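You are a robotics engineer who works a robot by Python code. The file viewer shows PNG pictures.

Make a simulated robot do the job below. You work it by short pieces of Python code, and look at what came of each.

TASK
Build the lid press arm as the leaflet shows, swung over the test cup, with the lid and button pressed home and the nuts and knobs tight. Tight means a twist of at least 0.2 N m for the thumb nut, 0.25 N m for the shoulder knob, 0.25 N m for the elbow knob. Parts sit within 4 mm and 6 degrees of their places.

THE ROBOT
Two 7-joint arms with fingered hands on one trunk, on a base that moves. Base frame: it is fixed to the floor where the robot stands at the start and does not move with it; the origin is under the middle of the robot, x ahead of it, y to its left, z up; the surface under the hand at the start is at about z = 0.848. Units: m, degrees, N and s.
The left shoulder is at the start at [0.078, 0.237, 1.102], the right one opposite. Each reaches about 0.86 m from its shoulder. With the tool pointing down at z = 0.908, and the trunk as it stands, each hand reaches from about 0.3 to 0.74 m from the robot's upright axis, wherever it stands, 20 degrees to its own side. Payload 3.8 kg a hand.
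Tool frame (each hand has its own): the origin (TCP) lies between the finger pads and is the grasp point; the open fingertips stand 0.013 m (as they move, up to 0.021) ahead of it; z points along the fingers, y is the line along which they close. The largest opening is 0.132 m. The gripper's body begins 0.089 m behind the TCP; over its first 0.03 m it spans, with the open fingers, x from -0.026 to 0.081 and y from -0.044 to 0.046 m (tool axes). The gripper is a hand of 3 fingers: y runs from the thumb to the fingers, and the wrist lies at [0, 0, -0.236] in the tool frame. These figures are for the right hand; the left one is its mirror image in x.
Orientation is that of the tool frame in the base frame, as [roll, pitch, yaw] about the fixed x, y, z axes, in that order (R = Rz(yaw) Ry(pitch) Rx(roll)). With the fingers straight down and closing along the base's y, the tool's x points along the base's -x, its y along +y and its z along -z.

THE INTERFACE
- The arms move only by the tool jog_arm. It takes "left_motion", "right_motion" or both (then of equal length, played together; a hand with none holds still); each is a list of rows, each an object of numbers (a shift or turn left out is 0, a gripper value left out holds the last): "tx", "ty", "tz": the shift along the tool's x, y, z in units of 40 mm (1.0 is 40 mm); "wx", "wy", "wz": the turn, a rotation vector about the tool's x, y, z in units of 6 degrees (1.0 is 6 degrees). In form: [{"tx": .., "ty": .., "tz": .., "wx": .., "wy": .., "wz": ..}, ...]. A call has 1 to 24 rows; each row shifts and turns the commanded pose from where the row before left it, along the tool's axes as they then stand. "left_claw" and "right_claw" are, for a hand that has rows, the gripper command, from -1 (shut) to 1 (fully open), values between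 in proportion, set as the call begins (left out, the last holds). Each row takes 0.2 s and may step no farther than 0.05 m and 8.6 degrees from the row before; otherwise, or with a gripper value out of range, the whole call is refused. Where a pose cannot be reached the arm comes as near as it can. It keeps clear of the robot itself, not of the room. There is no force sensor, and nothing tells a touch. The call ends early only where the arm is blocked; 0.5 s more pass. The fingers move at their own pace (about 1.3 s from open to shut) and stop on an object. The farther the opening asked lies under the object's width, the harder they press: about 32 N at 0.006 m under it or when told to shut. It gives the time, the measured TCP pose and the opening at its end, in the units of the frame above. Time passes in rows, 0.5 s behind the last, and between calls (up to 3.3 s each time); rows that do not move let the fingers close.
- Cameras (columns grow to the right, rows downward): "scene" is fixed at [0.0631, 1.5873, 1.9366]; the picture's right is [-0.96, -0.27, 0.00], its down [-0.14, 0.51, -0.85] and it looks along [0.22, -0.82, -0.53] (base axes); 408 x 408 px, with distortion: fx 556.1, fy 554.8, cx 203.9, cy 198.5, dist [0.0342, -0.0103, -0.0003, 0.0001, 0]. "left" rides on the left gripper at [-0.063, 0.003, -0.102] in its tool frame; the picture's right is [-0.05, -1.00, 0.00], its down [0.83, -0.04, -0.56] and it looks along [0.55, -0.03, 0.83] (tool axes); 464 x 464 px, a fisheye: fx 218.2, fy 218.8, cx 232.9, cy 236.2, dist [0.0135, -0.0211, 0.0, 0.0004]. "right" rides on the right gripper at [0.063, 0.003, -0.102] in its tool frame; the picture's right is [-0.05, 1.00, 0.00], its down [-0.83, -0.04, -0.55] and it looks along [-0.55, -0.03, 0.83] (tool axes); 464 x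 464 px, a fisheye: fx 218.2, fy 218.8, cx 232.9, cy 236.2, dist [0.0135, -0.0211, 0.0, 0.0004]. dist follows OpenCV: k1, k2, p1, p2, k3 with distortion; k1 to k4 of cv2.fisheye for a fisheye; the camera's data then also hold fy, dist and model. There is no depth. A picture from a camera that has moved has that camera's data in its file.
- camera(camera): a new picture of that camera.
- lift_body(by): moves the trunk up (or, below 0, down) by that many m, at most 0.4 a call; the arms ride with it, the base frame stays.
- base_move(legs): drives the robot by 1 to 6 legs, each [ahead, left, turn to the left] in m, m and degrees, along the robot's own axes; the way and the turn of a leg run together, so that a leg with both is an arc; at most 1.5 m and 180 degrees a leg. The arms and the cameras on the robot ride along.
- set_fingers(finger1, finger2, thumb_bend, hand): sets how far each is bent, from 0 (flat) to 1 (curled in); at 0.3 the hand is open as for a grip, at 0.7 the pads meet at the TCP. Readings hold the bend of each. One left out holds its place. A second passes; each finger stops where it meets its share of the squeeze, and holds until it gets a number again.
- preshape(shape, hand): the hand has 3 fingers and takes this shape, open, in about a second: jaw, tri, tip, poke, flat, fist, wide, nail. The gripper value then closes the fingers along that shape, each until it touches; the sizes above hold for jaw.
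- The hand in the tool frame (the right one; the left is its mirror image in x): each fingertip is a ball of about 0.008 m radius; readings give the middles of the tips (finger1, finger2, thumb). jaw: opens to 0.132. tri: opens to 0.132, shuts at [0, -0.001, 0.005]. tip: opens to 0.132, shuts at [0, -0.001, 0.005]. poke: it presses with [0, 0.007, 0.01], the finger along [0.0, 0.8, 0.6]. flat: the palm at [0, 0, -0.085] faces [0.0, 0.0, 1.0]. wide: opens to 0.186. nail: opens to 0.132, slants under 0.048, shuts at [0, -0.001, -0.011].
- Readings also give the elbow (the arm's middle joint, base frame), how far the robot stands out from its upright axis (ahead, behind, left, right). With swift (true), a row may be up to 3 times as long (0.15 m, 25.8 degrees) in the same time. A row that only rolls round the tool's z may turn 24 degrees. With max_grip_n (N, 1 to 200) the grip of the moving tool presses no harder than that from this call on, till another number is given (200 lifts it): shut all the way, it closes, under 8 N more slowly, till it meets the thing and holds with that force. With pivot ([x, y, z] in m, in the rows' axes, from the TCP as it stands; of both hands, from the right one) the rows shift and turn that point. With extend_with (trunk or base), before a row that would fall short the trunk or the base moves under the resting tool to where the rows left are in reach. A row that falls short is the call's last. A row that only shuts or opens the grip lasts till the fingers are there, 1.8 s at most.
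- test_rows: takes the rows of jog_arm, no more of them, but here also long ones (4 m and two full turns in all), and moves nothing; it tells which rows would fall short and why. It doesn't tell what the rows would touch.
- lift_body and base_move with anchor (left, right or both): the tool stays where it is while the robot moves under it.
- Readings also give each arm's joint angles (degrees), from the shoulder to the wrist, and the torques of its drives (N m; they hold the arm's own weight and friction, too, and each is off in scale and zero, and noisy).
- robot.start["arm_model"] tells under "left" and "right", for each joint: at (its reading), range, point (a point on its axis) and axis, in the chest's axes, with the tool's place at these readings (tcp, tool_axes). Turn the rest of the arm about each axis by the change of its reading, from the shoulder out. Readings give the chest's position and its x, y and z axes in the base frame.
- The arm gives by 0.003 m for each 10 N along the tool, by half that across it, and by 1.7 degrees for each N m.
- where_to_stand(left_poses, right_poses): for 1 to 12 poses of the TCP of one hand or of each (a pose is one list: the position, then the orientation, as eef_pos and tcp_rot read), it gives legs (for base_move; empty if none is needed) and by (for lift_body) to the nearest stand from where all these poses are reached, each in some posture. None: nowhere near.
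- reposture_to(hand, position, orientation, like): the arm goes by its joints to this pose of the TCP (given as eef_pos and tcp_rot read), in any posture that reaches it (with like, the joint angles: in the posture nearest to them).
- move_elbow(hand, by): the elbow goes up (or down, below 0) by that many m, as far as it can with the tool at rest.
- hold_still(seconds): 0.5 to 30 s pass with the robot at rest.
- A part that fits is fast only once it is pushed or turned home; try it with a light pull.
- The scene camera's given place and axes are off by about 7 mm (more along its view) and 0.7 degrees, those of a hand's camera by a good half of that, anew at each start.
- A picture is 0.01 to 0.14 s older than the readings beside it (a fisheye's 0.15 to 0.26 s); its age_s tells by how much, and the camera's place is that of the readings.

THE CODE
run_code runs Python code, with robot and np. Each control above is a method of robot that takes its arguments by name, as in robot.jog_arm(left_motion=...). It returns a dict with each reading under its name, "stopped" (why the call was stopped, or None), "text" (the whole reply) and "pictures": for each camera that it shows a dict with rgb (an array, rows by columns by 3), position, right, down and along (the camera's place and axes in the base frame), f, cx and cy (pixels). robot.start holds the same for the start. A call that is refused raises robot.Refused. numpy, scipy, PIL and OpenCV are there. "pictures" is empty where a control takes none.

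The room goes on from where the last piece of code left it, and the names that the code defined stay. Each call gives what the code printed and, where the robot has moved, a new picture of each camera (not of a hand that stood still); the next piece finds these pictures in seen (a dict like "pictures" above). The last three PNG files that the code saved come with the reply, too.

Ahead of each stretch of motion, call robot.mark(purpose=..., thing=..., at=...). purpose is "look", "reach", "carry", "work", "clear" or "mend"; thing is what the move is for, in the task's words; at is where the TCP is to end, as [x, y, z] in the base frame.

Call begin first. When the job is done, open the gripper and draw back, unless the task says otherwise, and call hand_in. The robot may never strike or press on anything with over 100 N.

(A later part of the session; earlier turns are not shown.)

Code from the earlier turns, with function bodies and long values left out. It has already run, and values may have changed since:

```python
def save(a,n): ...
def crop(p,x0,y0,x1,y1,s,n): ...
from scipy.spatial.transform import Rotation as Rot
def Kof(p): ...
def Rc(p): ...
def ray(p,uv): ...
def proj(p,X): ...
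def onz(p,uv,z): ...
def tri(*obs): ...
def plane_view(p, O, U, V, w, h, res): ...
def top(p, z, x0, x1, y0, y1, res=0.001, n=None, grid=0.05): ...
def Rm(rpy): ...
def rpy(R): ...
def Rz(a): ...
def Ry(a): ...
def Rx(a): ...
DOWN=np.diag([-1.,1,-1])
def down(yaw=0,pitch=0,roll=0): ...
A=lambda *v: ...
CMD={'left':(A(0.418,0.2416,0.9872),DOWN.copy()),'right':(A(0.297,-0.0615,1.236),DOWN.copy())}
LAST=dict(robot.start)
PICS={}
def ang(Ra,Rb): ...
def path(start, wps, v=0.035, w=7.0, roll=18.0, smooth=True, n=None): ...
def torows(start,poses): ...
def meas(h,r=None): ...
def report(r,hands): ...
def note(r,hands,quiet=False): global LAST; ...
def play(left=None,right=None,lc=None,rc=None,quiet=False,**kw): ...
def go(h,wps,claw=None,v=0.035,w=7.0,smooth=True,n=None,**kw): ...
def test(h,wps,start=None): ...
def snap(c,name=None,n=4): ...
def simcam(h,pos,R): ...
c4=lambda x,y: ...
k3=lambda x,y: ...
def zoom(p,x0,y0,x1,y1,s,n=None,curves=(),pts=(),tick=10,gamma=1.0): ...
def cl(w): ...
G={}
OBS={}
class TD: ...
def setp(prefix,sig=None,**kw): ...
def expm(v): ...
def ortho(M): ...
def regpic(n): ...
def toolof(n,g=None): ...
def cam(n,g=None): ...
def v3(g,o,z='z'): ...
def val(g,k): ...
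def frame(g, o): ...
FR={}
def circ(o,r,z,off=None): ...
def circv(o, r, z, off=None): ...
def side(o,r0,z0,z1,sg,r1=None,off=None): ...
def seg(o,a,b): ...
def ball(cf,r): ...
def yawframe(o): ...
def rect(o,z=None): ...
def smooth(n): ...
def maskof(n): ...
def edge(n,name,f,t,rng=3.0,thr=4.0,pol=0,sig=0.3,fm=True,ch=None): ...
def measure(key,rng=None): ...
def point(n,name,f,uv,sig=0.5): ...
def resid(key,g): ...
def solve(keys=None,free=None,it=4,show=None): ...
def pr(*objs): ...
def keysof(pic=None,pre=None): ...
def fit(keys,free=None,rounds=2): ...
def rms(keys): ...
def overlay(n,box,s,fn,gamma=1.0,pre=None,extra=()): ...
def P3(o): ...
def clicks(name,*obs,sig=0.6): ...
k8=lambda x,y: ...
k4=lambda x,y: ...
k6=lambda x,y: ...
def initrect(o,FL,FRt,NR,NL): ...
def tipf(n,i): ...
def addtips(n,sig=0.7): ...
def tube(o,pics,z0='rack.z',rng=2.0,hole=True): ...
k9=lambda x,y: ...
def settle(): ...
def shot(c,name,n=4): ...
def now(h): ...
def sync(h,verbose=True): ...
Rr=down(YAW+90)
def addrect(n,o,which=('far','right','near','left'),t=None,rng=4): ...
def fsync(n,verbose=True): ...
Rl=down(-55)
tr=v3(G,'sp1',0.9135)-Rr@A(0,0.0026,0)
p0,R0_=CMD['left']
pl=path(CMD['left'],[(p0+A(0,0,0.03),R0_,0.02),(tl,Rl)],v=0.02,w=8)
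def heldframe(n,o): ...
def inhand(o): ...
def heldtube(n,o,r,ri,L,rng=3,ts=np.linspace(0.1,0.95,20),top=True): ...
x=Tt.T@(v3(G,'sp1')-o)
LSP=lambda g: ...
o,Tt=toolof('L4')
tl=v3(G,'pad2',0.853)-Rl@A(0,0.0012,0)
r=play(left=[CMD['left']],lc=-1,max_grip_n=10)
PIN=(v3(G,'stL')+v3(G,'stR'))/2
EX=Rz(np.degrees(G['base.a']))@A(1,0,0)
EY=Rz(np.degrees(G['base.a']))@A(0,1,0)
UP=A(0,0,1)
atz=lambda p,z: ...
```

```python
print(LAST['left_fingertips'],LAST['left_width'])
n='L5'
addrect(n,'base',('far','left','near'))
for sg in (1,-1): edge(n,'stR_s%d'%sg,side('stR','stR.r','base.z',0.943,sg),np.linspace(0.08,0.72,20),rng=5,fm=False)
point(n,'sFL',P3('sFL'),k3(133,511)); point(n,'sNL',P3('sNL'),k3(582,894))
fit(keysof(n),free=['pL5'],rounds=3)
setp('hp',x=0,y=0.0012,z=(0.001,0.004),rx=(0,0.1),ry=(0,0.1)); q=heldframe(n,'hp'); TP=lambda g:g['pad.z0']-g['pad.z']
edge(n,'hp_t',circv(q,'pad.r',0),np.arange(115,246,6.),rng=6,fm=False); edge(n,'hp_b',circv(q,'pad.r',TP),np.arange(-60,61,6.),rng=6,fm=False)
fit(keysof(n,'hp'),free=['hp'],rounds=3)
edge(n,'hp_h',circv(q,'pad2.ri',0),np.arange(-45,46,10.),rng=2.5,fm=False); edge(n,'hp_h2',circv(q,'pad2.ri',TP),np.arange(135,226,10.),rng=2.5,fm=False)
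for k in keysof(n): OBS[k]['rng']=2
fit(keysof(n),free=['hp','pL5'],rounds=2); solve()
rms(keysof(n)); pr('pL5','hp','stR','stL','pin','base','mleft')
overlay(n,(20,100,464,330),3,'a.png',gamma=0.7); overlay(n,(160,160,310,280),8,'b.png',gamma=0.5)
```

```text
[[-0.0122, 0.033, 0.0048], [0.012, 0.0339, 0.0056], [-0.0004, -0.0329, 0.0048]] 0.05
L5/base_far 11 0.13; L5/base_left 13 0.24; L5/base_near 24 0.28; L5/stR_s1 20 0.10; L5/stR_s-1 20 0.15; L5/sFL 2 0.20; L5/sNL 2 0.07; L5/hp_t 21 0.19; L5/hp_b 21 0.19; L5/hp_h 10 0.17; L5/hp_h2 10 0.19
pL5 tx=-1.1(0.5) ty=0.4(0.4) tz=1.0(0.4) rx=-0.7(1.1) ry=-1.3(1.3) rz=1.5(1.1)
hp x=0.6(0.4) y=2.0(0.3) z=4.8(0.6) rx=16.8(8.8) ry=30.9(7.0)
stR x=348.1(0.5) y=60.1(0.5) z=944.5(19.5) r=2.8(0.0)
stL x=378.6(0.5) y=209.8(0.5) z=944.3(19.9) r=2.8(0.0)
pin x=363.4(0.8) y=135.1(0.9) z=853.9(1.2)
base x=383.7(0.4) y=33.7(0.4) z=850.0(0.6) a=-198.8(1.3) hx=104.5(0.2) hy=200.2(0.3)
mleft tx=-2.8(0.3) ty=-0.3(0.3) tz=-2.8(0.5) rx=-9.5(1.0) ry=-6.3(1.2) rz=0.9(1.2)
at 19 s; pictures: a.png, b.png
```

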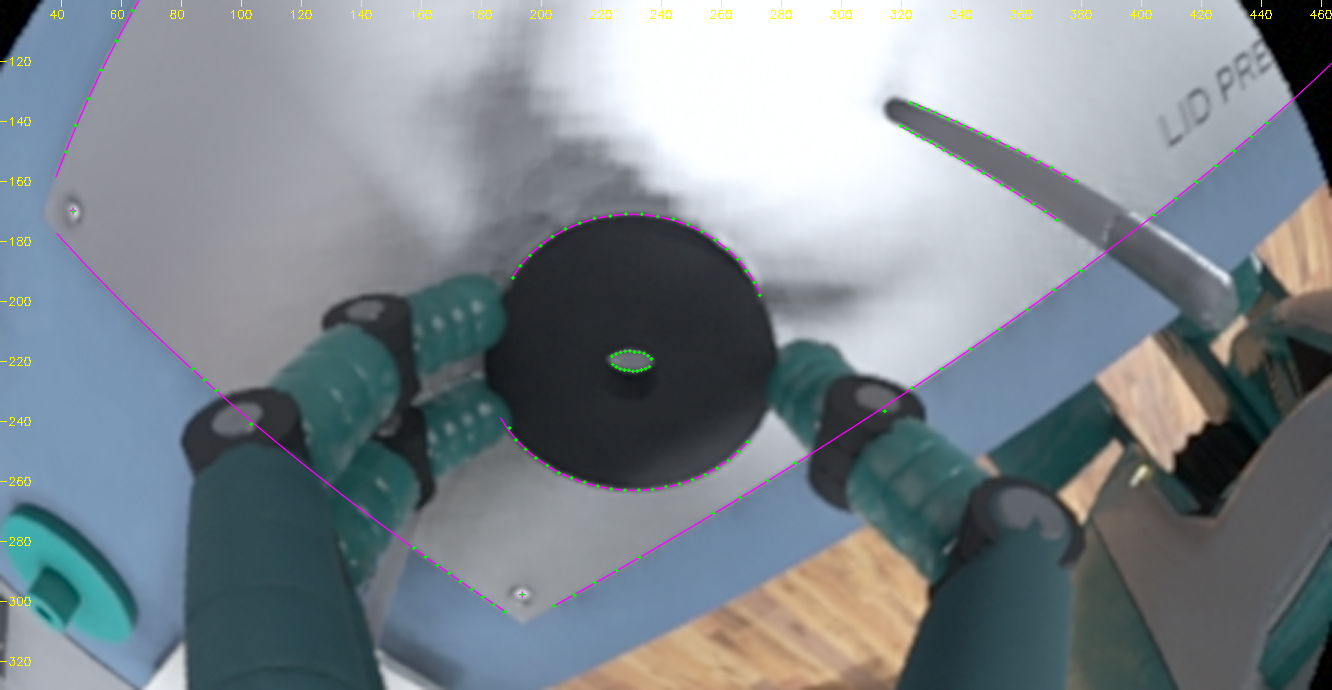

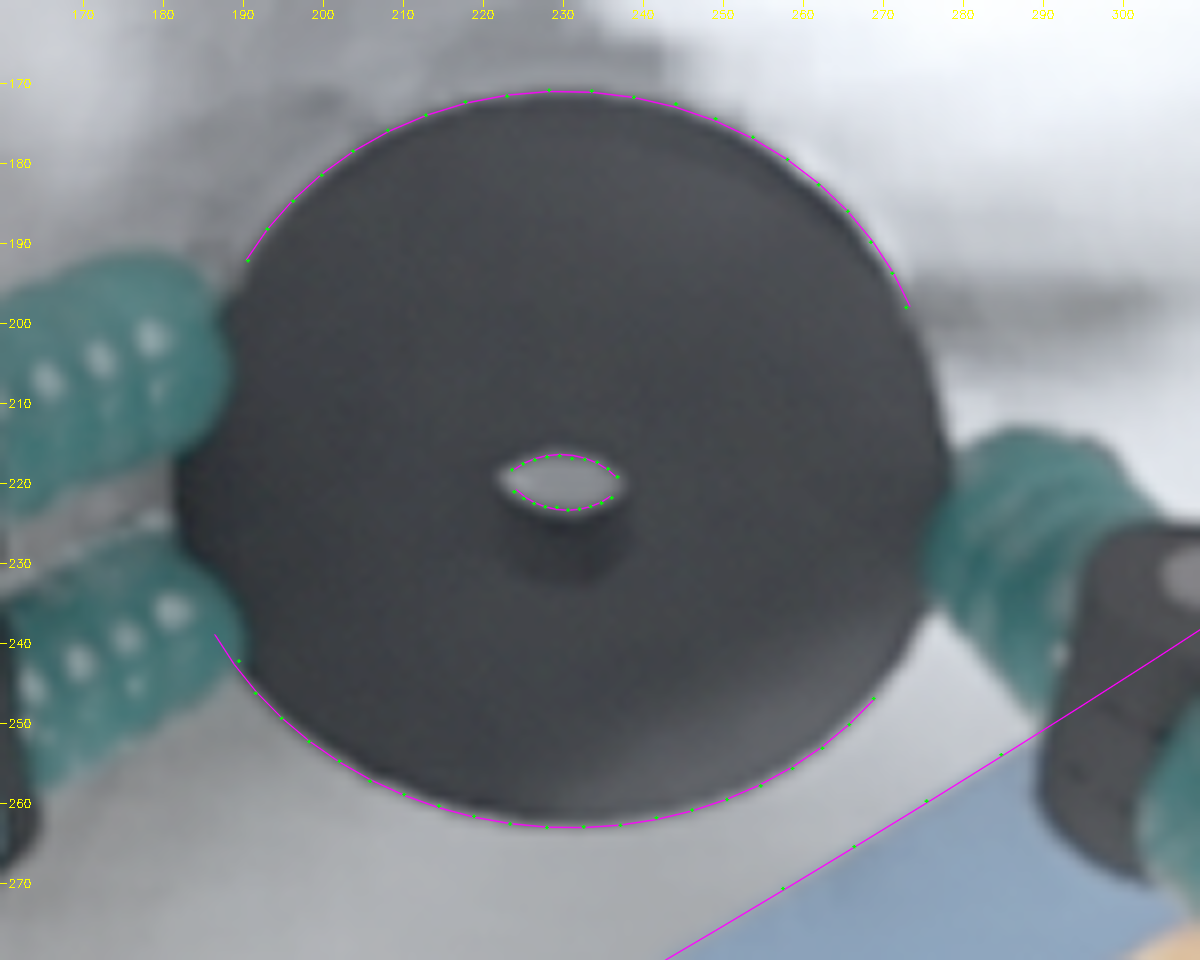

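```python
fsync('L5')
PIN=(v3(G,'stL')+v3(G,'stR'))/2
def tool_for(o,Pw,R,pt=(0,0,0)):
    # TCP position such that point pt (object frame) of held object o is at Pw with tool orientation R
    t,M=inhand(o); return np.array(Pw)-R@(t+M@np.array(pt,float))
Rl=CMD['left'][1]
t1=tool_for('hp',atz(PIN,0.862),Rl,(0,0,-0.0105)); t2=tool_for('hp',atz(PIN,0.8503),Rl,(0,0,-0.0105))
robot.mark(purpose='carry',thing='black pad',at=t2.tolist())
ps=path(CMD['left'],[(t1,Rl)],n=2)+[(t1,Rl)]+path((t1,Rl),[(t2,Rl)],n=3)
play(left=ps)
n='L6'; shot('left',n)
for k in keysof('L5'):
    o=OBS[k]
    if 'pt' not in o and not k[1].startswith('hp'): edge(n,k[1],o['f'],o['t0'],rng=4,thr=o['thr'],fm=o['fm'])
fit(keysof(n),free=['p'+n],rounds=3)
def copyheld(a,b,sz=0.004):
    setp(b,x=G[a+'.x'],y=G[a+'.y'],z=(G[a+'.z'],sz),rx=(G[a+'.rx'],0.1),ry=(G[a+'.ry'],0.1))
copyheld('hp','hp6'); q=heldframe(n,'hp6')
edge(n,'hp_t',circv(q,'pad.r',0),np.arange(115,246,6.),rng=6,fm=False); edge(n,'hp_b',circv(q,'pad.r',TP),np.arange(-60,61,6.),rng=6,fm=False)
fit(keysof(n,'hp'),free=['hp6'],rounds=3); pr('hp6','p'+n); print(frame(G,q)[0],PIN)
overlay(n,(130,130,464,330),4,'a.png',gamma=0.6)
```

```text
sync L5 true-cmd [-1.72 -1.9  -2.2 ] [ 0.17 -0.04 -0.08]
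left t=20.1 pos [0.3608 0.1321 0.8661] err mm [-1.5 -1.   0.5] rot err [ 0.   0.1 -0. ] w 0.0497 q [88.4, 60.1, -56.5, 132.9, -92.8, 98.2, -54.2] tau [12.31, 4.38, 4.55, 0.56, -0.04, -0.03, 0.03]
hp6 x=0.5(0.1) y=2.0(0.2) z=4.7(0.3) rx=18.8(11.8) ry=31.2(13.1)
pL6 tx=-1.3(0.1) ty=0.5(0.1) tz=-0.1(0.1) rx=-0.8(0.8) ry=-1.1(1.0) rz=0.5(1.0)
[0.3633 0.1355 0.8614] [0.3633 0.1349 0.9444]
at 21 s; pictures: scene, left, a.png
```

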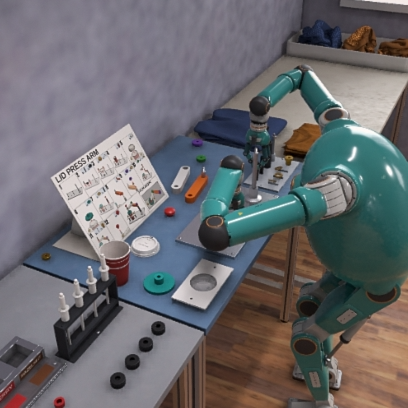

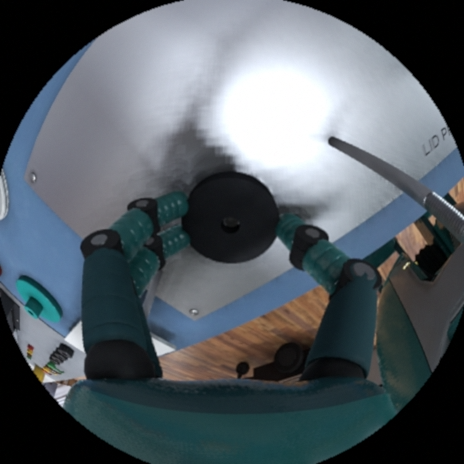

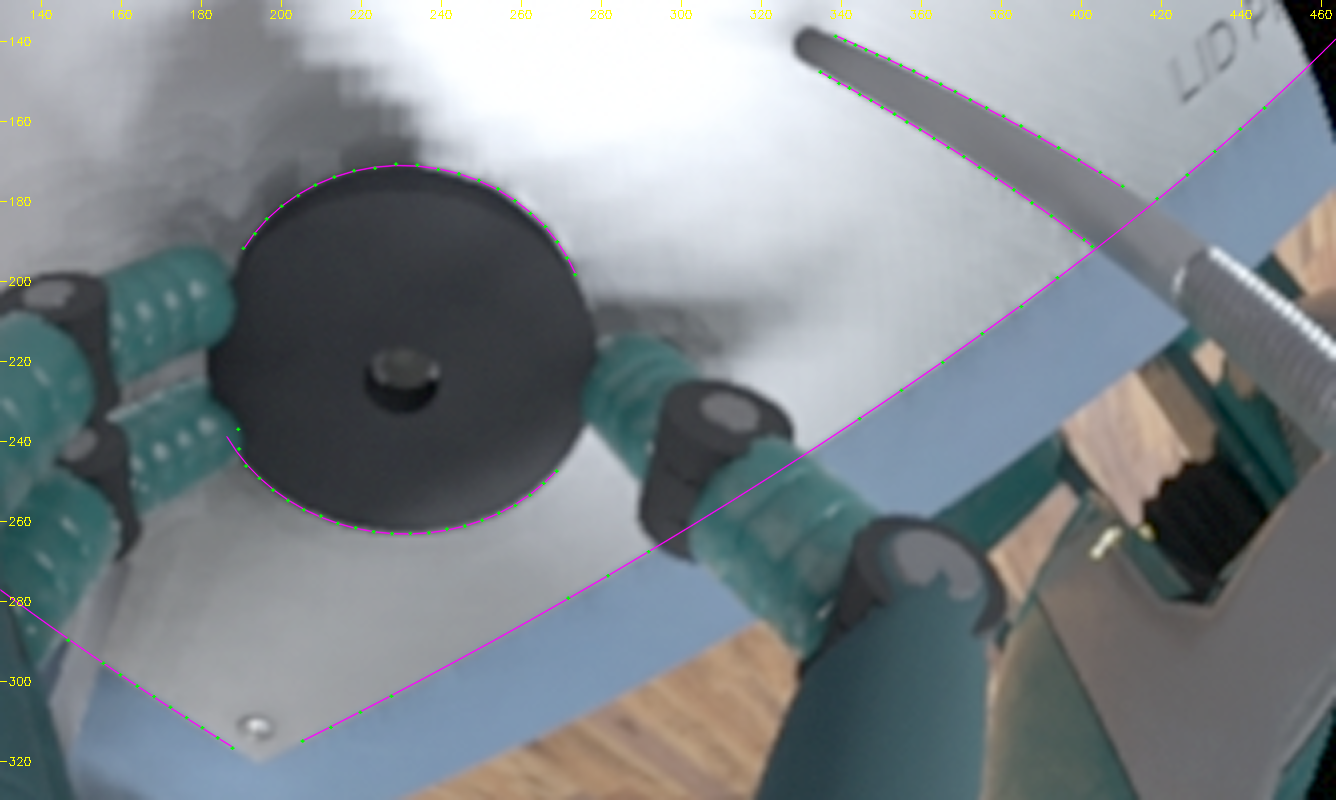

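```python
fsync('L6'); fsync('R4')
YAW=np.degrees(G['base.a'])
def upright(o,R):
    # tool orientation near R for which held object o stands upright
    t,M=inhand(o); z=R@M@A(0,0,1); ax=np.cross(z,UP); s=np.linalg.norm(ax)
    return R if s<1e-9 else expm(ax/s*np.arcsin(s))@R
robot.mark(purpose='clear',thing='black pad',at=(CMD['left'][0]+A(0,0,0.13)).tolist())
play(left=[CMD['left']]*2,lc=cl(0.068))
Rr=upright('hs1',down(YAW+90)); Lsp=LSP(G)
tr=tool_for('hs1',v3(G,'stL',0.954),Rr,(0,0,-Lsp))
p0,Ra=CMD['left']; Rl=down(YAW+90); tl=v3(G,'hold',0.97)
pl=path(CMD['left'],[(p0+A(0,0,0.03),Ra,0.02),(p0+A(0.0,0,0.115),Ra),(A(0.39,0.25,1.0),down(0)),(tl,Rl)],w=8.3)
q0,Rb=CMD['right']
pr_=path(CMD['right'],[(q0+A(0,0,0.03),Rb,0.012),(q0+A(0.02,0,0.09),Rr,0.025),(A(0.435,-0.16,1.04),Rr),(A(0.445,-0.02,1.045),Rr),(tr+A(0.02,-0.04,0.02),Rr),(tr,Rr,0.02)],n=len(pl)+3)
print(len(pl),len(pr_))
print(robot.test_rows(left_motion=torows(CMD['left'],(pl+[pl[-1]]*3)[:24]),right_motion=torows(CMD['right'],pr_[:24]))['text'])
for a,b in zip(pl+[pl[-1]]*3,pr_): print(a[0],b[0],round(np.linalg.norm((a[0]-b[0])[:2]),3))
```

```text
sync L6 true-cmd [-0.4   0.8   0.54] [ 0.09 -0.09 -0.06]
sync R4 true-cmd [0.07 1.52 0.15] [ 0.11  0.2  -0.01]
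left t=22.1 pos [0.3608 0.1321 0.866 ] err mm [-1.1 -1.8 -0.1] rot err [-0.   0.2  0. ] w 0.0684 q [88.4, 60.1, -56.5, 132.9, -92.8, 98.2, -54.1] tau [12.99, 4.5, 4.71, 0.63, -0.03, -0.16, -0.01]
22 25
every row is in reach
left fingertips at the last pose, as now bent (base frame): [[0.339, 0.418, 0.965], [0.336, 0.394, 0.965], [0.421, 0.389, 0.966]]
right fingertips at the last pose, as now bent (base frame): [[0.371, 0.193, 1.015], [0.379, 0.216, 1.016], [0.396, 0.2, 1.016]]
[0.3619 0.1339 0.8756] [ 0.3464 -0.2381  0.9187] 0.372
[0.3619 0.1339 0.8947] [ 0.3464 -0.2381  0.9288] 0.372
[0.3619 0.1339 0.9271] [ 0.3464 -0.2381  0.9389] 0.372
[0.3619 0.1339 0.9605] [ 0.3499 -0.2381  0.9543] 0.372
[0.3635 0.1403 0.9821] [ 0.3566 -0.2381  0.9742] 0.378
[0.3675 0.157  0.9849] [ 0.3632 -0.2381  0.9942] 0.395
[0.3715 0.1737 0.9876] [ 0.3761 -0.2271  1.0088] 0.401
[0.3756 0.1903 0.9903] [ 0.3944 -0.2061  1.0185] 0.397
[0.3796 0.207  0.993 ] [ 0.4128 -0.1852  1.0282] 0.394
[0.3836 0.2237 0.9957] [ 0.4312 -0.1643  1.038 ] 0.391
[0.3877 0.2404 0.9984] [ 0.4367 -0.1367  1.0408] 0.38
[0.3896 0.2563 0.9987] [ 0.4388 -0.1073  1.0419] 0.367
[0.3886 0.2713 0.9957] [ 0.4409 -0.078   1.0429] 0.353
[0.3877 0.2863 0.9927] [ 0.443  -0.0486  1.044 ] 0.339
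[0.3867 0.3012 0.9897] [ 0.4448 -0.0192  1.045 ] 0.326
[0.3858 0.3162 0.9866] [0.4384 0.0096 1.0442] 0.311
[0.3848 0.3311 0.9836] [0.432  0.0383 1.0434] 0.297
[0.3839 0.3461 0.9806] [0.4255 0.0671 1.0426] 0.282
[0.3829 0.3611 0.9776] [0.4191 0.0958 1.0418] 0.268
[0.382  0.376  0.9745] [0.4126 0.1246 1.041 ] 0.253
[0.381  0.391  0.9715] [0.4062 0.1533 1.0402] 0.239
[0.3805 0.3985 0.97  ] [0.3996 0.176  1.0369] 0.223
[0.3805 0.3985 0.97  ] [0.3927 0.1897 1.03  ] 0.209
[0.3805 0.3985 0.97  ] [0.3858 0.2035 1.0231] 0.195
[0.3805 0.3985 0.97  ] [0.3824 0.2104 1.0197] 0.188
at 22 s; pictures: scene, left
```

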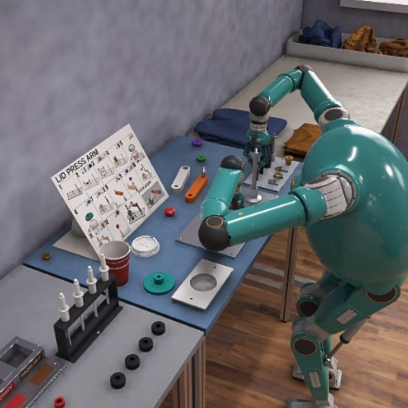

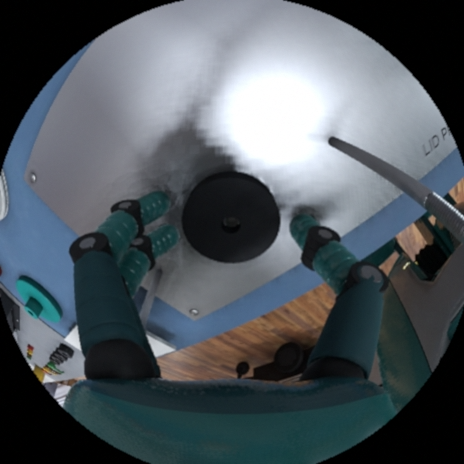

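```python
pr_=path(CMD['right'],[(q0+A(0,0,0.03),Rb,0.012),(q0+A(0.02,0,0.09),Rr,0.025),(A(0.435,-0.16,1.04),Rr),(A(0.445,-0.02,1.045),Rr),(tr+A(0.02,-0.04,0.02),Rr),(tr,Rr,0.02)],n=24)
robot.mark(purpose='carry',thing='spacer',at=tr.tolist())
r=play(left=pl,right=pr_,lc=1)
shot('right','R7'); shot('left','L7')
zoom(PICS['R7'],80,40,400,320,4,'a.png',gamma=0.8); zoom(PICS['L7'],60,0,420,400,3,'b.png',tick=20)
```

```text
left t=27.4 pos [0.3789 0.396  0.97  ] err mm [-1.6 -2.5  0. ] rot err [-0.3 -0.  -0. ] w 0.1316 q [93.4, 112.4, -62.2, 121.3, -70.5, 87.7, 22.6] tau [6.5, 5.83, 5.07, -1.16, -0.04, -0.12, -0.09]
right t=27.4 pos [0.3823 0.2097 1.0175] err mm [-0.1 -0.7 -2.2] rot err [-0.2 -0.1  0.2] w 0.0034 q [135.0, 6.1, -70.6, 62.6, 106.9, -97.6, -81.2] tau [13.8, 7.8, 5.84, -0.96, 0.04, -0.03, 0.02]
at 28 s; pictures: scene, right, left, a.png, b.png
```

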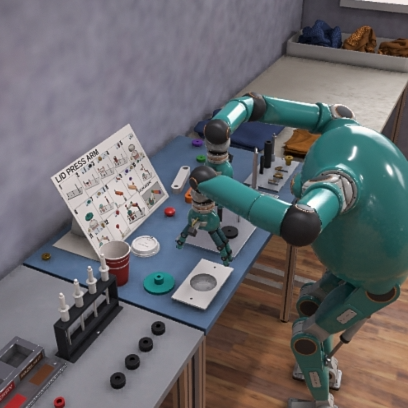

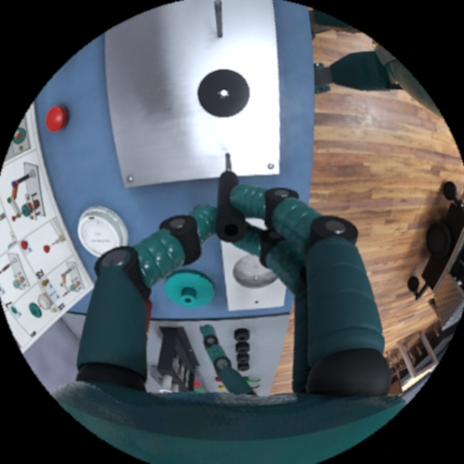

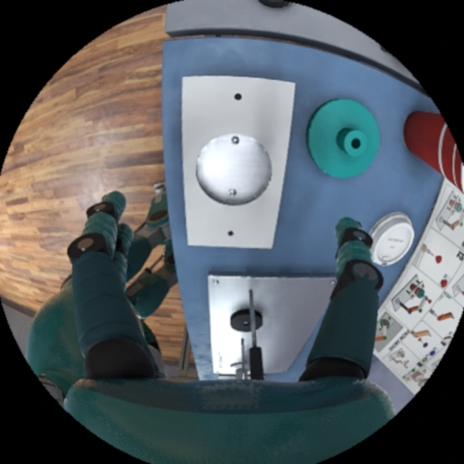

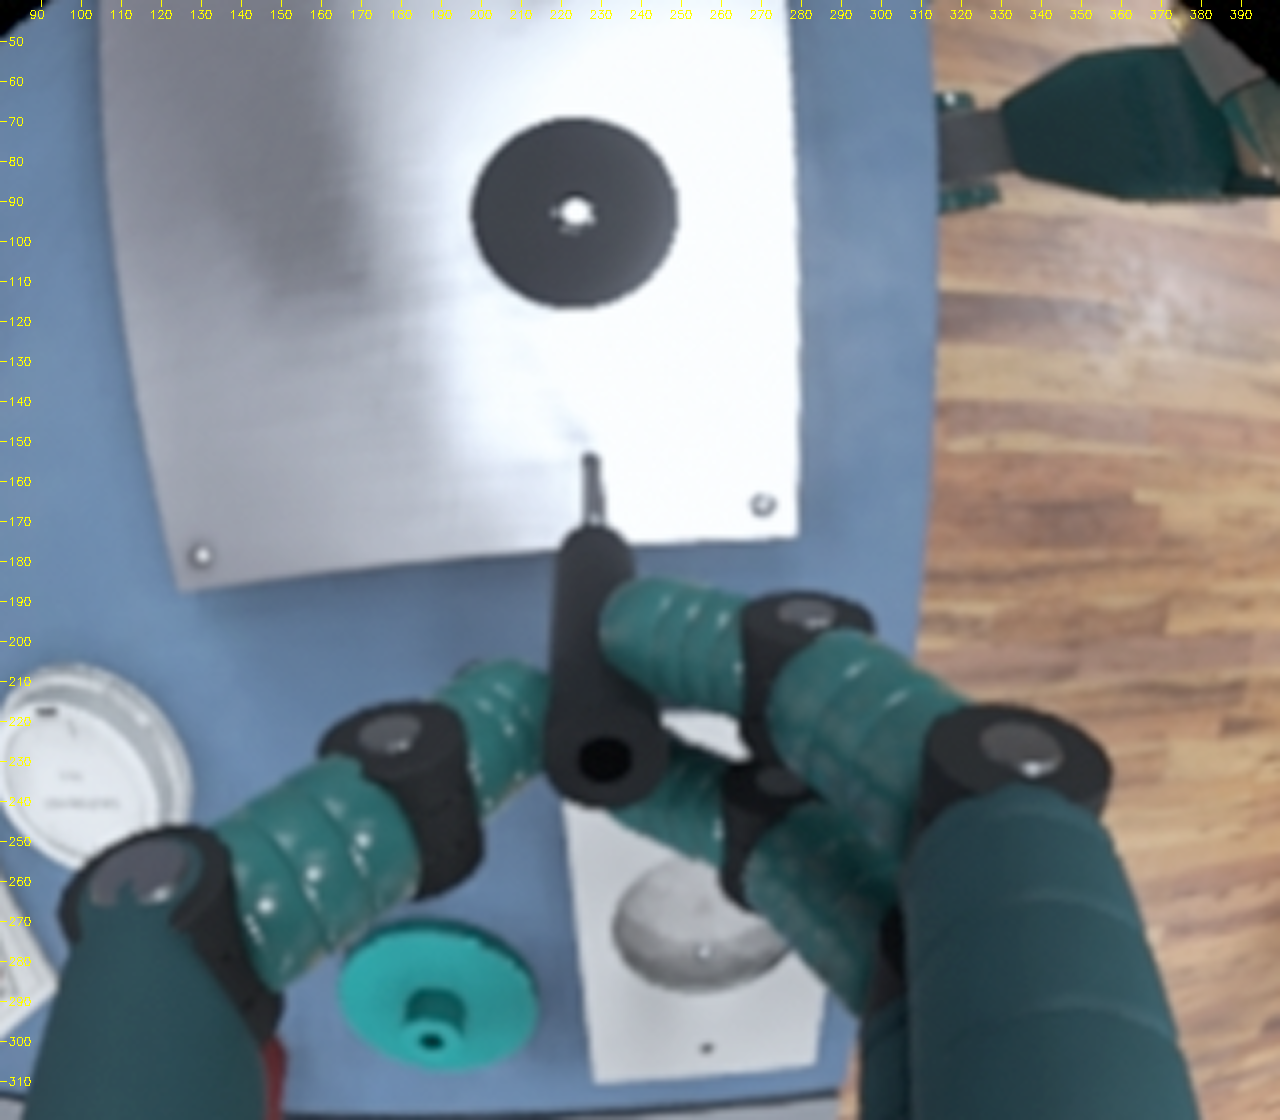

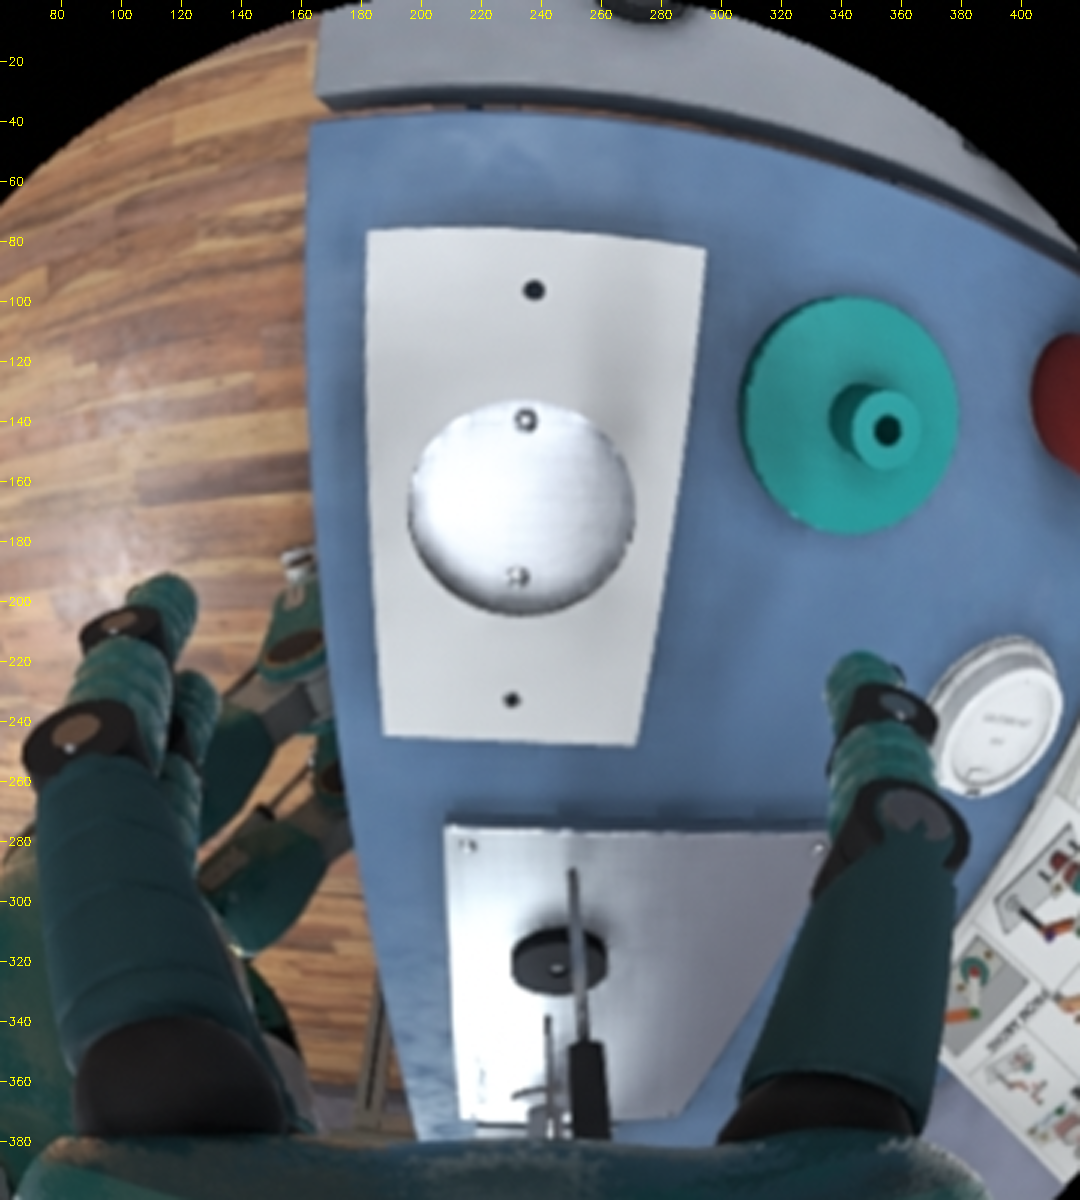

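```python
def stud(n,o,t0=0.08,t1=0.75,rng=2,fm=True):
    for sg in (1,-1): edge(n,o+'_s%d'%sg,side(o,o+'.r','base.z',0.943,sg),np.linspace(t0,t1,20),rng=rng,fm=fm)
def prune(keys,mn=5,mx=1.0):
    for k in list(keys):
        if 't' in OBS[k] and not k[1].startswith('tip'):
            r_=resid(k,G)
            if len(r_)<mn or np.median(np.abs(r_))>mx: print('pruned',k,len(r_)); del OBS[k]
addrect('R7','base',('far','left','near'),rng=3); addrect('R7','hold',('far','left'),rng=3)
addrect('L7','base',('left','near'),rng=3); addrect('L7','hold',rng=3)
setp('padS',x=PIN[0],y=PIN[1],z=0.8605)
edge('R7','padS_t',circ('padS','pad.r','padS.z'),np.arange(0,360,8.),fm=False)
edge('L7','padS_t',circv('padS','pad.r','padS.z'),np.r_[100:130:6.,165:260:6.],fm=False)
fit(keysof(['R7','L7']),free=['pR7','pL7','padS'],rounds=2)
stud('R7','stL',0.1,0.7,fm=False); stud('L7','stL',0.05,0.9,rng=1.5,fm=False); stud('R7','stR',0.1,0.5,fm=False)
copyheld('hs1','hs7',0.0007)
q=heldtube('R7','hs7','sp1.r','sp1.ri',LSP,ts=np.linspace(0.6,0.95,10))
nL=lambda g:-LSP(g)
for sg in (1,-1): edge('L7','hs7_s%d'%sg,side(q,'sp1.r',0,nL,sg),np.linspace(0.5,0.95,14),rng=2.5,fm=False,sig=0.25)
edge('L7','hs7_b',circv(q,'sp1.r',nL),np.r_[-70:-29:8.,30:71:8.],rng=2.5,fm=False,sig=0.25)
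addtips('L7',2.0)
fit(keysof(['R7','L7']),free=['pR7','pL7','padS','hs7'],rounds=2); prune(keysof(['R7','L7'])); solve()
rms(keysof(['R7','L7'])); pr('pR7','pL7','hs7','hs1','padS','stL','stR','mright','mleft')
O_,M_=frame(G,q); b=O_+M_@A(0,0,-LSP(G)); print('bottom',b,'err',(b-v3(G,'stL'))*1e3,'axis',M_[:,2])
save(np.hstack([overlay('R7',(200,140,260,250),9,None,gamma=0.8),overlay('L7',(220,275,280,385),9,None,gamma=0.8)]),'a.png')
```

```text
R7/base_far 21 0.10; R7/base_left 36 0.14; R7/base_near 22 0.22; R7/hold_far 36 0.47; R7/hold_left 40 0.14; L7/base_left 38 0.40; L7/base_near 40 0.24; L7/hold_far 40 0.12; L7/hold_right 40 0.26; L7/hold_near 40 0.14; L7/hold_left 40 0.14; R7/padS_t 45 0.39; L7/padS_t 20 0.48; R7/stL_s1 20 0.14; R7/stL_s-1 20 0.22; L7/stL_s1 19 0.27; L7/stL_s-1 20 0.25; R7/stR_s1 20 0.16; R7/stR_s-1 20 0.08; R7/hs7_s1 10 0.14; R7/hs7_s-1 5 0.23; R7/hs7_b 13 0.20; R7/hs7_t 13 0.21; R7/hs7_h 24 0.14; L7/hs7_s1 14 0.16; L7/hs7_s-1 14 0.18; L7/hs7_b 12 0.06; L7/tip0 24 1.06; L7/tip1 23 0.83; L7/tip2 24 1.10
pR7 tx=1.4(0.4) ty=-1.2(0.4) tz=-0.3(0.4) rx=-0.4(1.1) ry=0.3(1.1) rz=0.3(0.9)
pL7 tx=0.0(0.5) ty=2.1(0.6) tz=1.9(0.4) rx=0.1(1.3) ry=-1.8(1.1) rz=1.3(0.8)
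hs7 x=1.2(0.3) y=3.5(0.2) z=-8.9(0.4) rx=31.2(1.4) ry=-2.4(2.6)
hs1 x=1.6(0.4) y=3.8(0.2) z=-9.4(0.4) rx=31.4(1.5) ry=-16.0(2.8)
padS x=364.1(0.4) y=135.2(0.4) z=862.4(0.6)
stL x=379.0(0.4) y=209.4(0.4) z=944.4(20.0) r=2.8(0.0)
stR x=348.6(0.4) y=60.1(0.4) z=954.5(15.2) r=2.8(0.0)
mright tx=-5.1(0.3) ty=4.1(0.3) tz=2.2(0.4) rx=-2.8(0.9) ry=2.1(1.0) rz=6.5(1.1)
mleft tx=-2.8(0.3) ty=-0.2(0.3) tz=-3.0(0.4) rx=-8.8(0.8) ry=-5.5(1.0) rz=0.4(1.1)
bottom [0.3797 0.2098 0.9518] err [0.7085 0.3665 7.3666] axis [0.0028 0.0134 0.9999]
at 28 s; pictures: a.png
```

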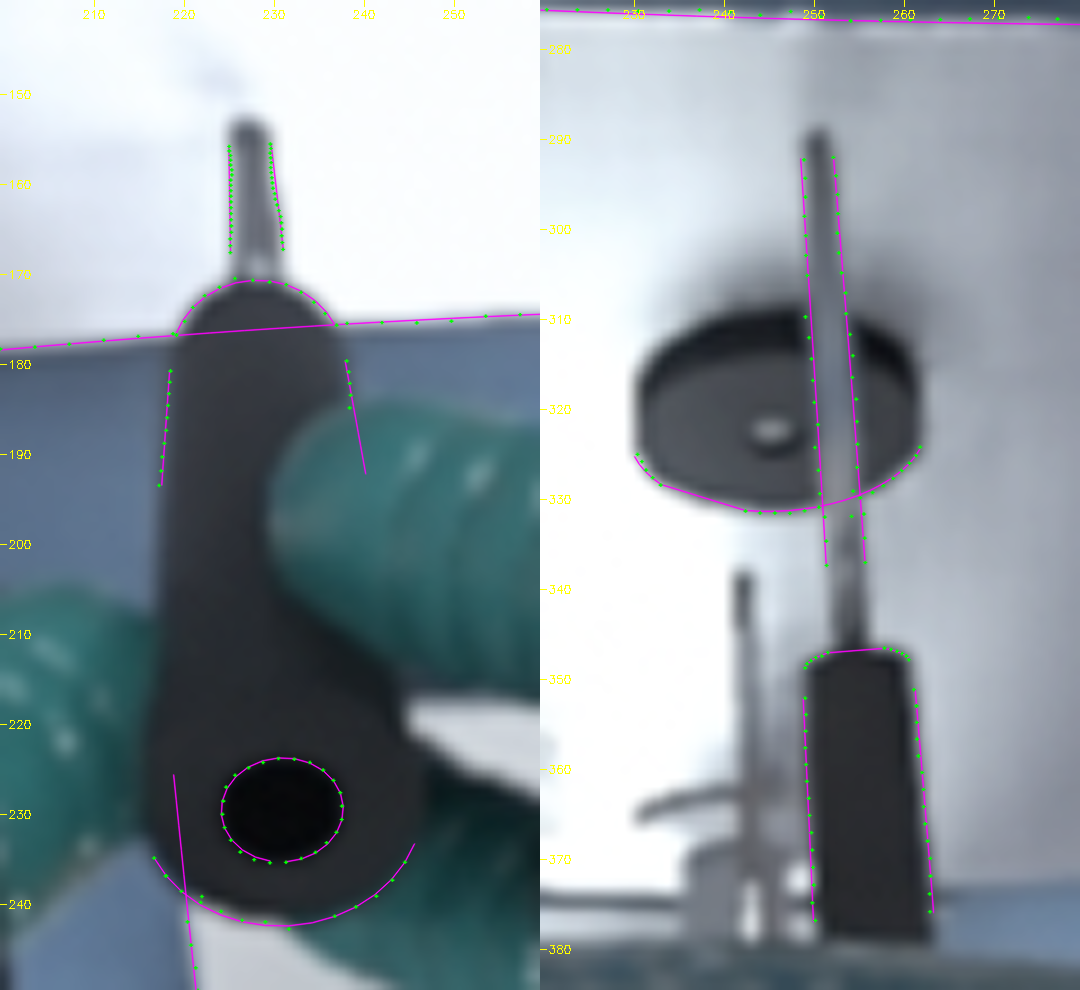

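```python
ZST=0.945
fsync('R7'); fsync('L7')
Lsp=LSP(G); Rr=upright('hs7',CMD['right'][1])
tt=lambda z:tool_for('hs7',v3(G,'stL',z),Rr,(0,0,-Lsp))
robot.mark(purpose='carry',thing='spacer',at=tt(0.8505).tolist())
play(right=[(tt(z),Rr) for z in (0.950,0.948,0.946,0.944,0.942,0.939,0.936)])
n='R8'; shot('right',n); shot('left','L8')
def heldcheck(n,a,b,r,ri,L,**kw):
    copyheld(a,b); q=heldtube(n,b,r,ri,L,rng=4,**kw); fit(keysof(n,b),free=[b+'.'],rounds=3); pr(a,b); return q
heldcheck(n,'hs7','hs8','sp1.r','sp1.ri',LSP,ts=np.linspace(0.6,0.95,10))
save(np.hstack([overlay('R8',(200,140,260,250),9,None,gamma=0.8),zoom(PICS['L8'],220,275,280,385,9,None,gamma=0.8)]),'a.png')
```

```text
sync R7 true-cmd [ 0.83  0.87 -1.7 ] [-0.02 -0.    0.14]
sync L7 true-cmd [0.49 1.01 0.87] [-0.2  -0.25 -0.07]
right t=29.7 pos [0.3821 0.2079 1.0015] err mm [-0.2 -2.1 -0.7] rot err [-0.2 -0.2  0. ] w 0.0034 q [133.1, 7.0, -71.1, 66.0, 105.4, -95.6, -79.6] tau [13.6, 7.54, 5.83, -1.0, -0.02, -0.03, -0.01]
hs7 x=1.2(0.3) y=3.5(0.2) z=-8.9(0.4) rx=31.2(1.4) ry=-2.4(2.6)
hs8 x=1.4(0.3) y=3.4(0.0) z=-9.0(0.5) rx=25.8(1.2) ry=-8.4(2.8)
at 30 s; pictures: scene, right, a.png
```

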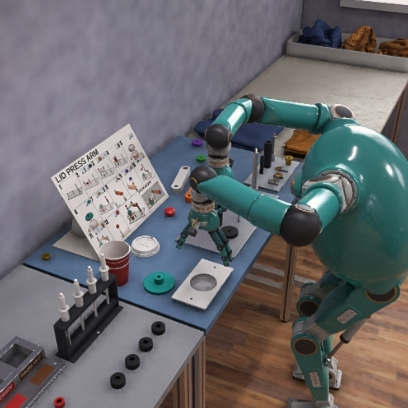

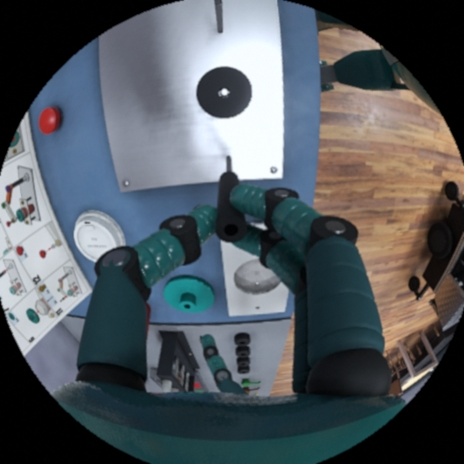

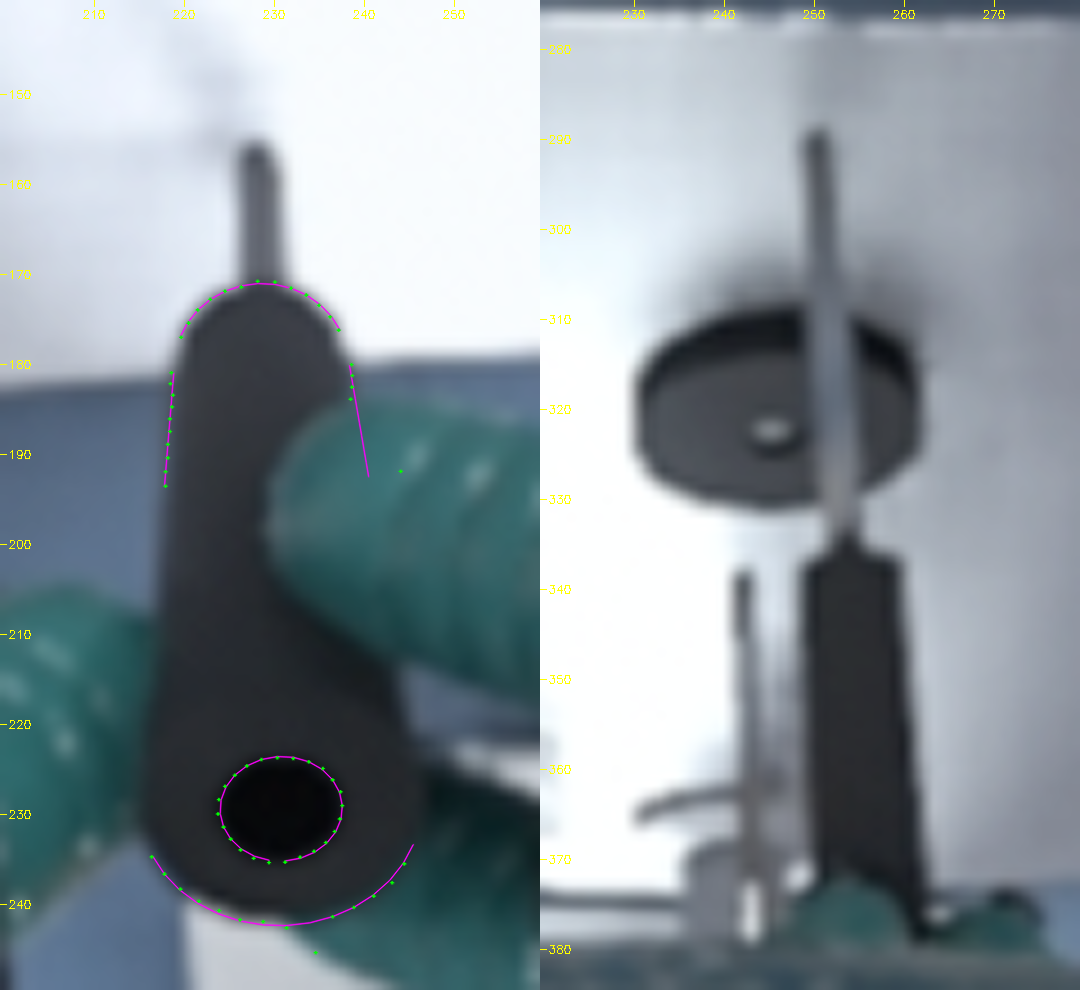

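```python
print(LAST['right_elbow'])
play(right=path(CMD['right'],[(tt(0.8515),Rr)],v=0.016))
print(LAST['right_elbow'])
n='R9'; shot('right',n)
heldcheck(n,'hs8','hs9','sp1.r','sp1.ri',LSP,ts=np.linspace(0.6,0.95,10),top=False)
addrect(n,'base',('far','left','near'),rng=3); edge(n,'padS_t',circ('padS','pad.r','padS.z'),np.arange(0,360,8.),fm=False)
fit([k for k in keysof(n) if not k[1].startswith('hs')],free=['p'+n],rounds=2); print(toolof(n)[0]-CMD['right'][0])
overlay(n,(130,20,330,260),5,'a.png',gamma=0.8,pre='zz')
```

```text
[0.3538, -0.0857, 1.2022]
right t=32.0 pos [0.3822 0.2061 0.9179] err mm [-0.1 -3.9  0.2] rot err [-0.2 -0.2 -0.1] w 0.0042 q [127.1, 6.2, -76.9, 70.9, 101.2, -88.4, -77.2] tau [13.8, 5.88, 5.69, -0.75, 0.13, -0.18, -0.04]
[0.3687, -0.0909, 1.1589]
hs8 x=1.4(0.3) y=3.4(0.0) z=-9.0(0.5) rx=25.8(1.2) ry=-8.4(2.8)
hs9 x=-3.2(5.4) y=2.2(1.0) z=-9.4(2.0) rx=11.8(14.7) ry=60.4(76.7)
[-0.0006 -0.0011  0.0004]
at 32 s; pictures: scene, right, a.png
```

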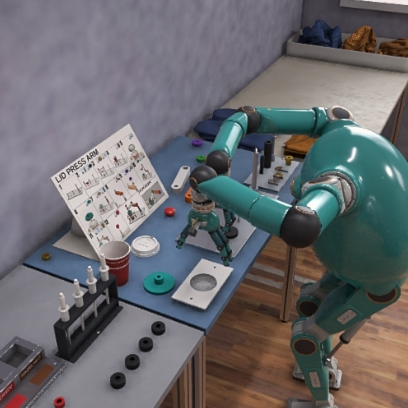

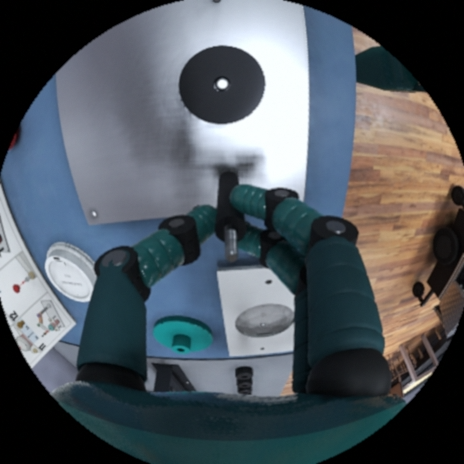

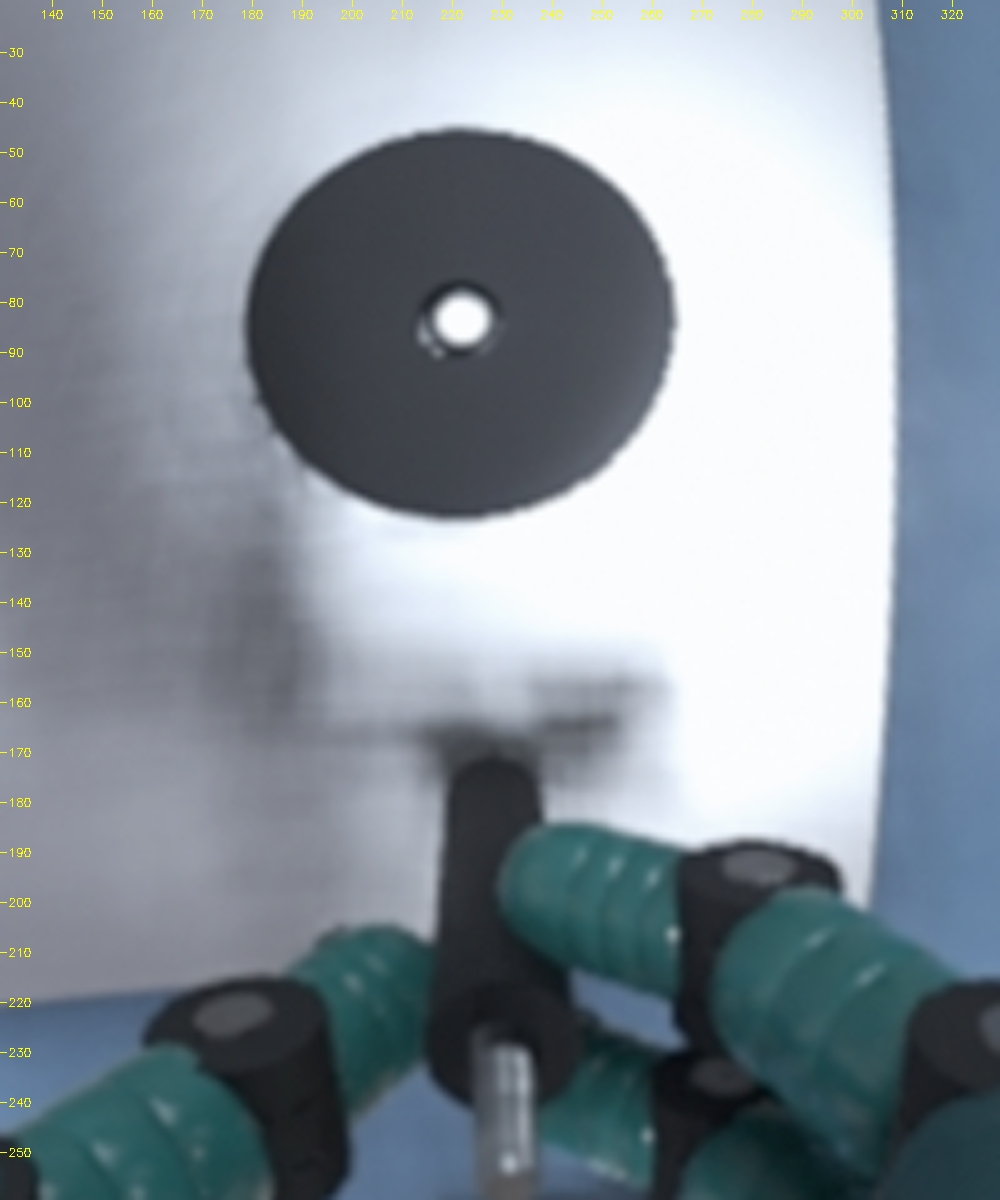

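```python
for k in keysof('R9','hs'): del OBS[k]
fsync('R9')
q0,Rb=CMD['right']; Rr=down(YAW+90)
robot.mark(purpose='clear',thing='spacer',at=(q0+A(0,0,0.07)).tolist())
play(right=[CMD['right']]*2,rc=cl(0.032),quiet=True)
tr=v3(G,'sp2',0.9135)-Rr@A(-0.0003,0.0033,0)
robot.mark(purpose='reach',thing='spacer',at=tr.tolist())
go('right',[(q0+A(0,0,0.06),Rb,0.025),(A(0.43,0.10,1.0),Rr),(A(0.45,-0.03,1.0),Rr),(A(0.43,-0.18,1.0),Rr),(tr+A(0.01,0.005,0.055),Rr),(tr+A(0,0,0.025),Rr,0.02),(tr,Rr,0.015)],v=0.042)
n='R10'; shot('right',n)
addrect(n,'rack',('far','near','left')); 
tube('sp2',[n],rng=5)
fit(keysof(n),free=['p'+n],rounds=3); prune(keysof(n)); rms(keysof(n))
o,Tt=toolof(n); print('sp2 in tool',Tt.T@(v3(G,'sp2')-o),o-CMD['right'][0])
overlay(n,(140,0,380,330),4,'b.png',gamma=0.7)
```

```text
sync R9 true-cmd [-0.64 -1.11  0.37] [-0.16 -0.07  0.12]
right t=38.2 pos [ 0.3344 -0.2968  0.9144] err mm [-2.1 -3.6  0.9] rot err [ 0.1  0.2 -0.2] w 0.0304 q [95.5, 103.7, -66.6, 140.3, 102.4, -81.1, -108.1] tau [5.71, 4.67, 5.16, -1.15, -0.04, 0.01, 0.01]
R10/rack_far 20 0.27; R10/rack_near 26 0.19; R10/rack_left 26 0.76; R10/sp2_s1 14 0.17; R10/sp2_s-1 14 0.15; R10/sp2_t 11 0.28; R10/sp2_b 9 0.44; R10/sp2_h 18 0.12
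sp2 in tool [-0.0003  0.0004 -0.0098] [-0.0029  0.0005  0.0001]
at 39 s; pictures: scene, right, b.png
```

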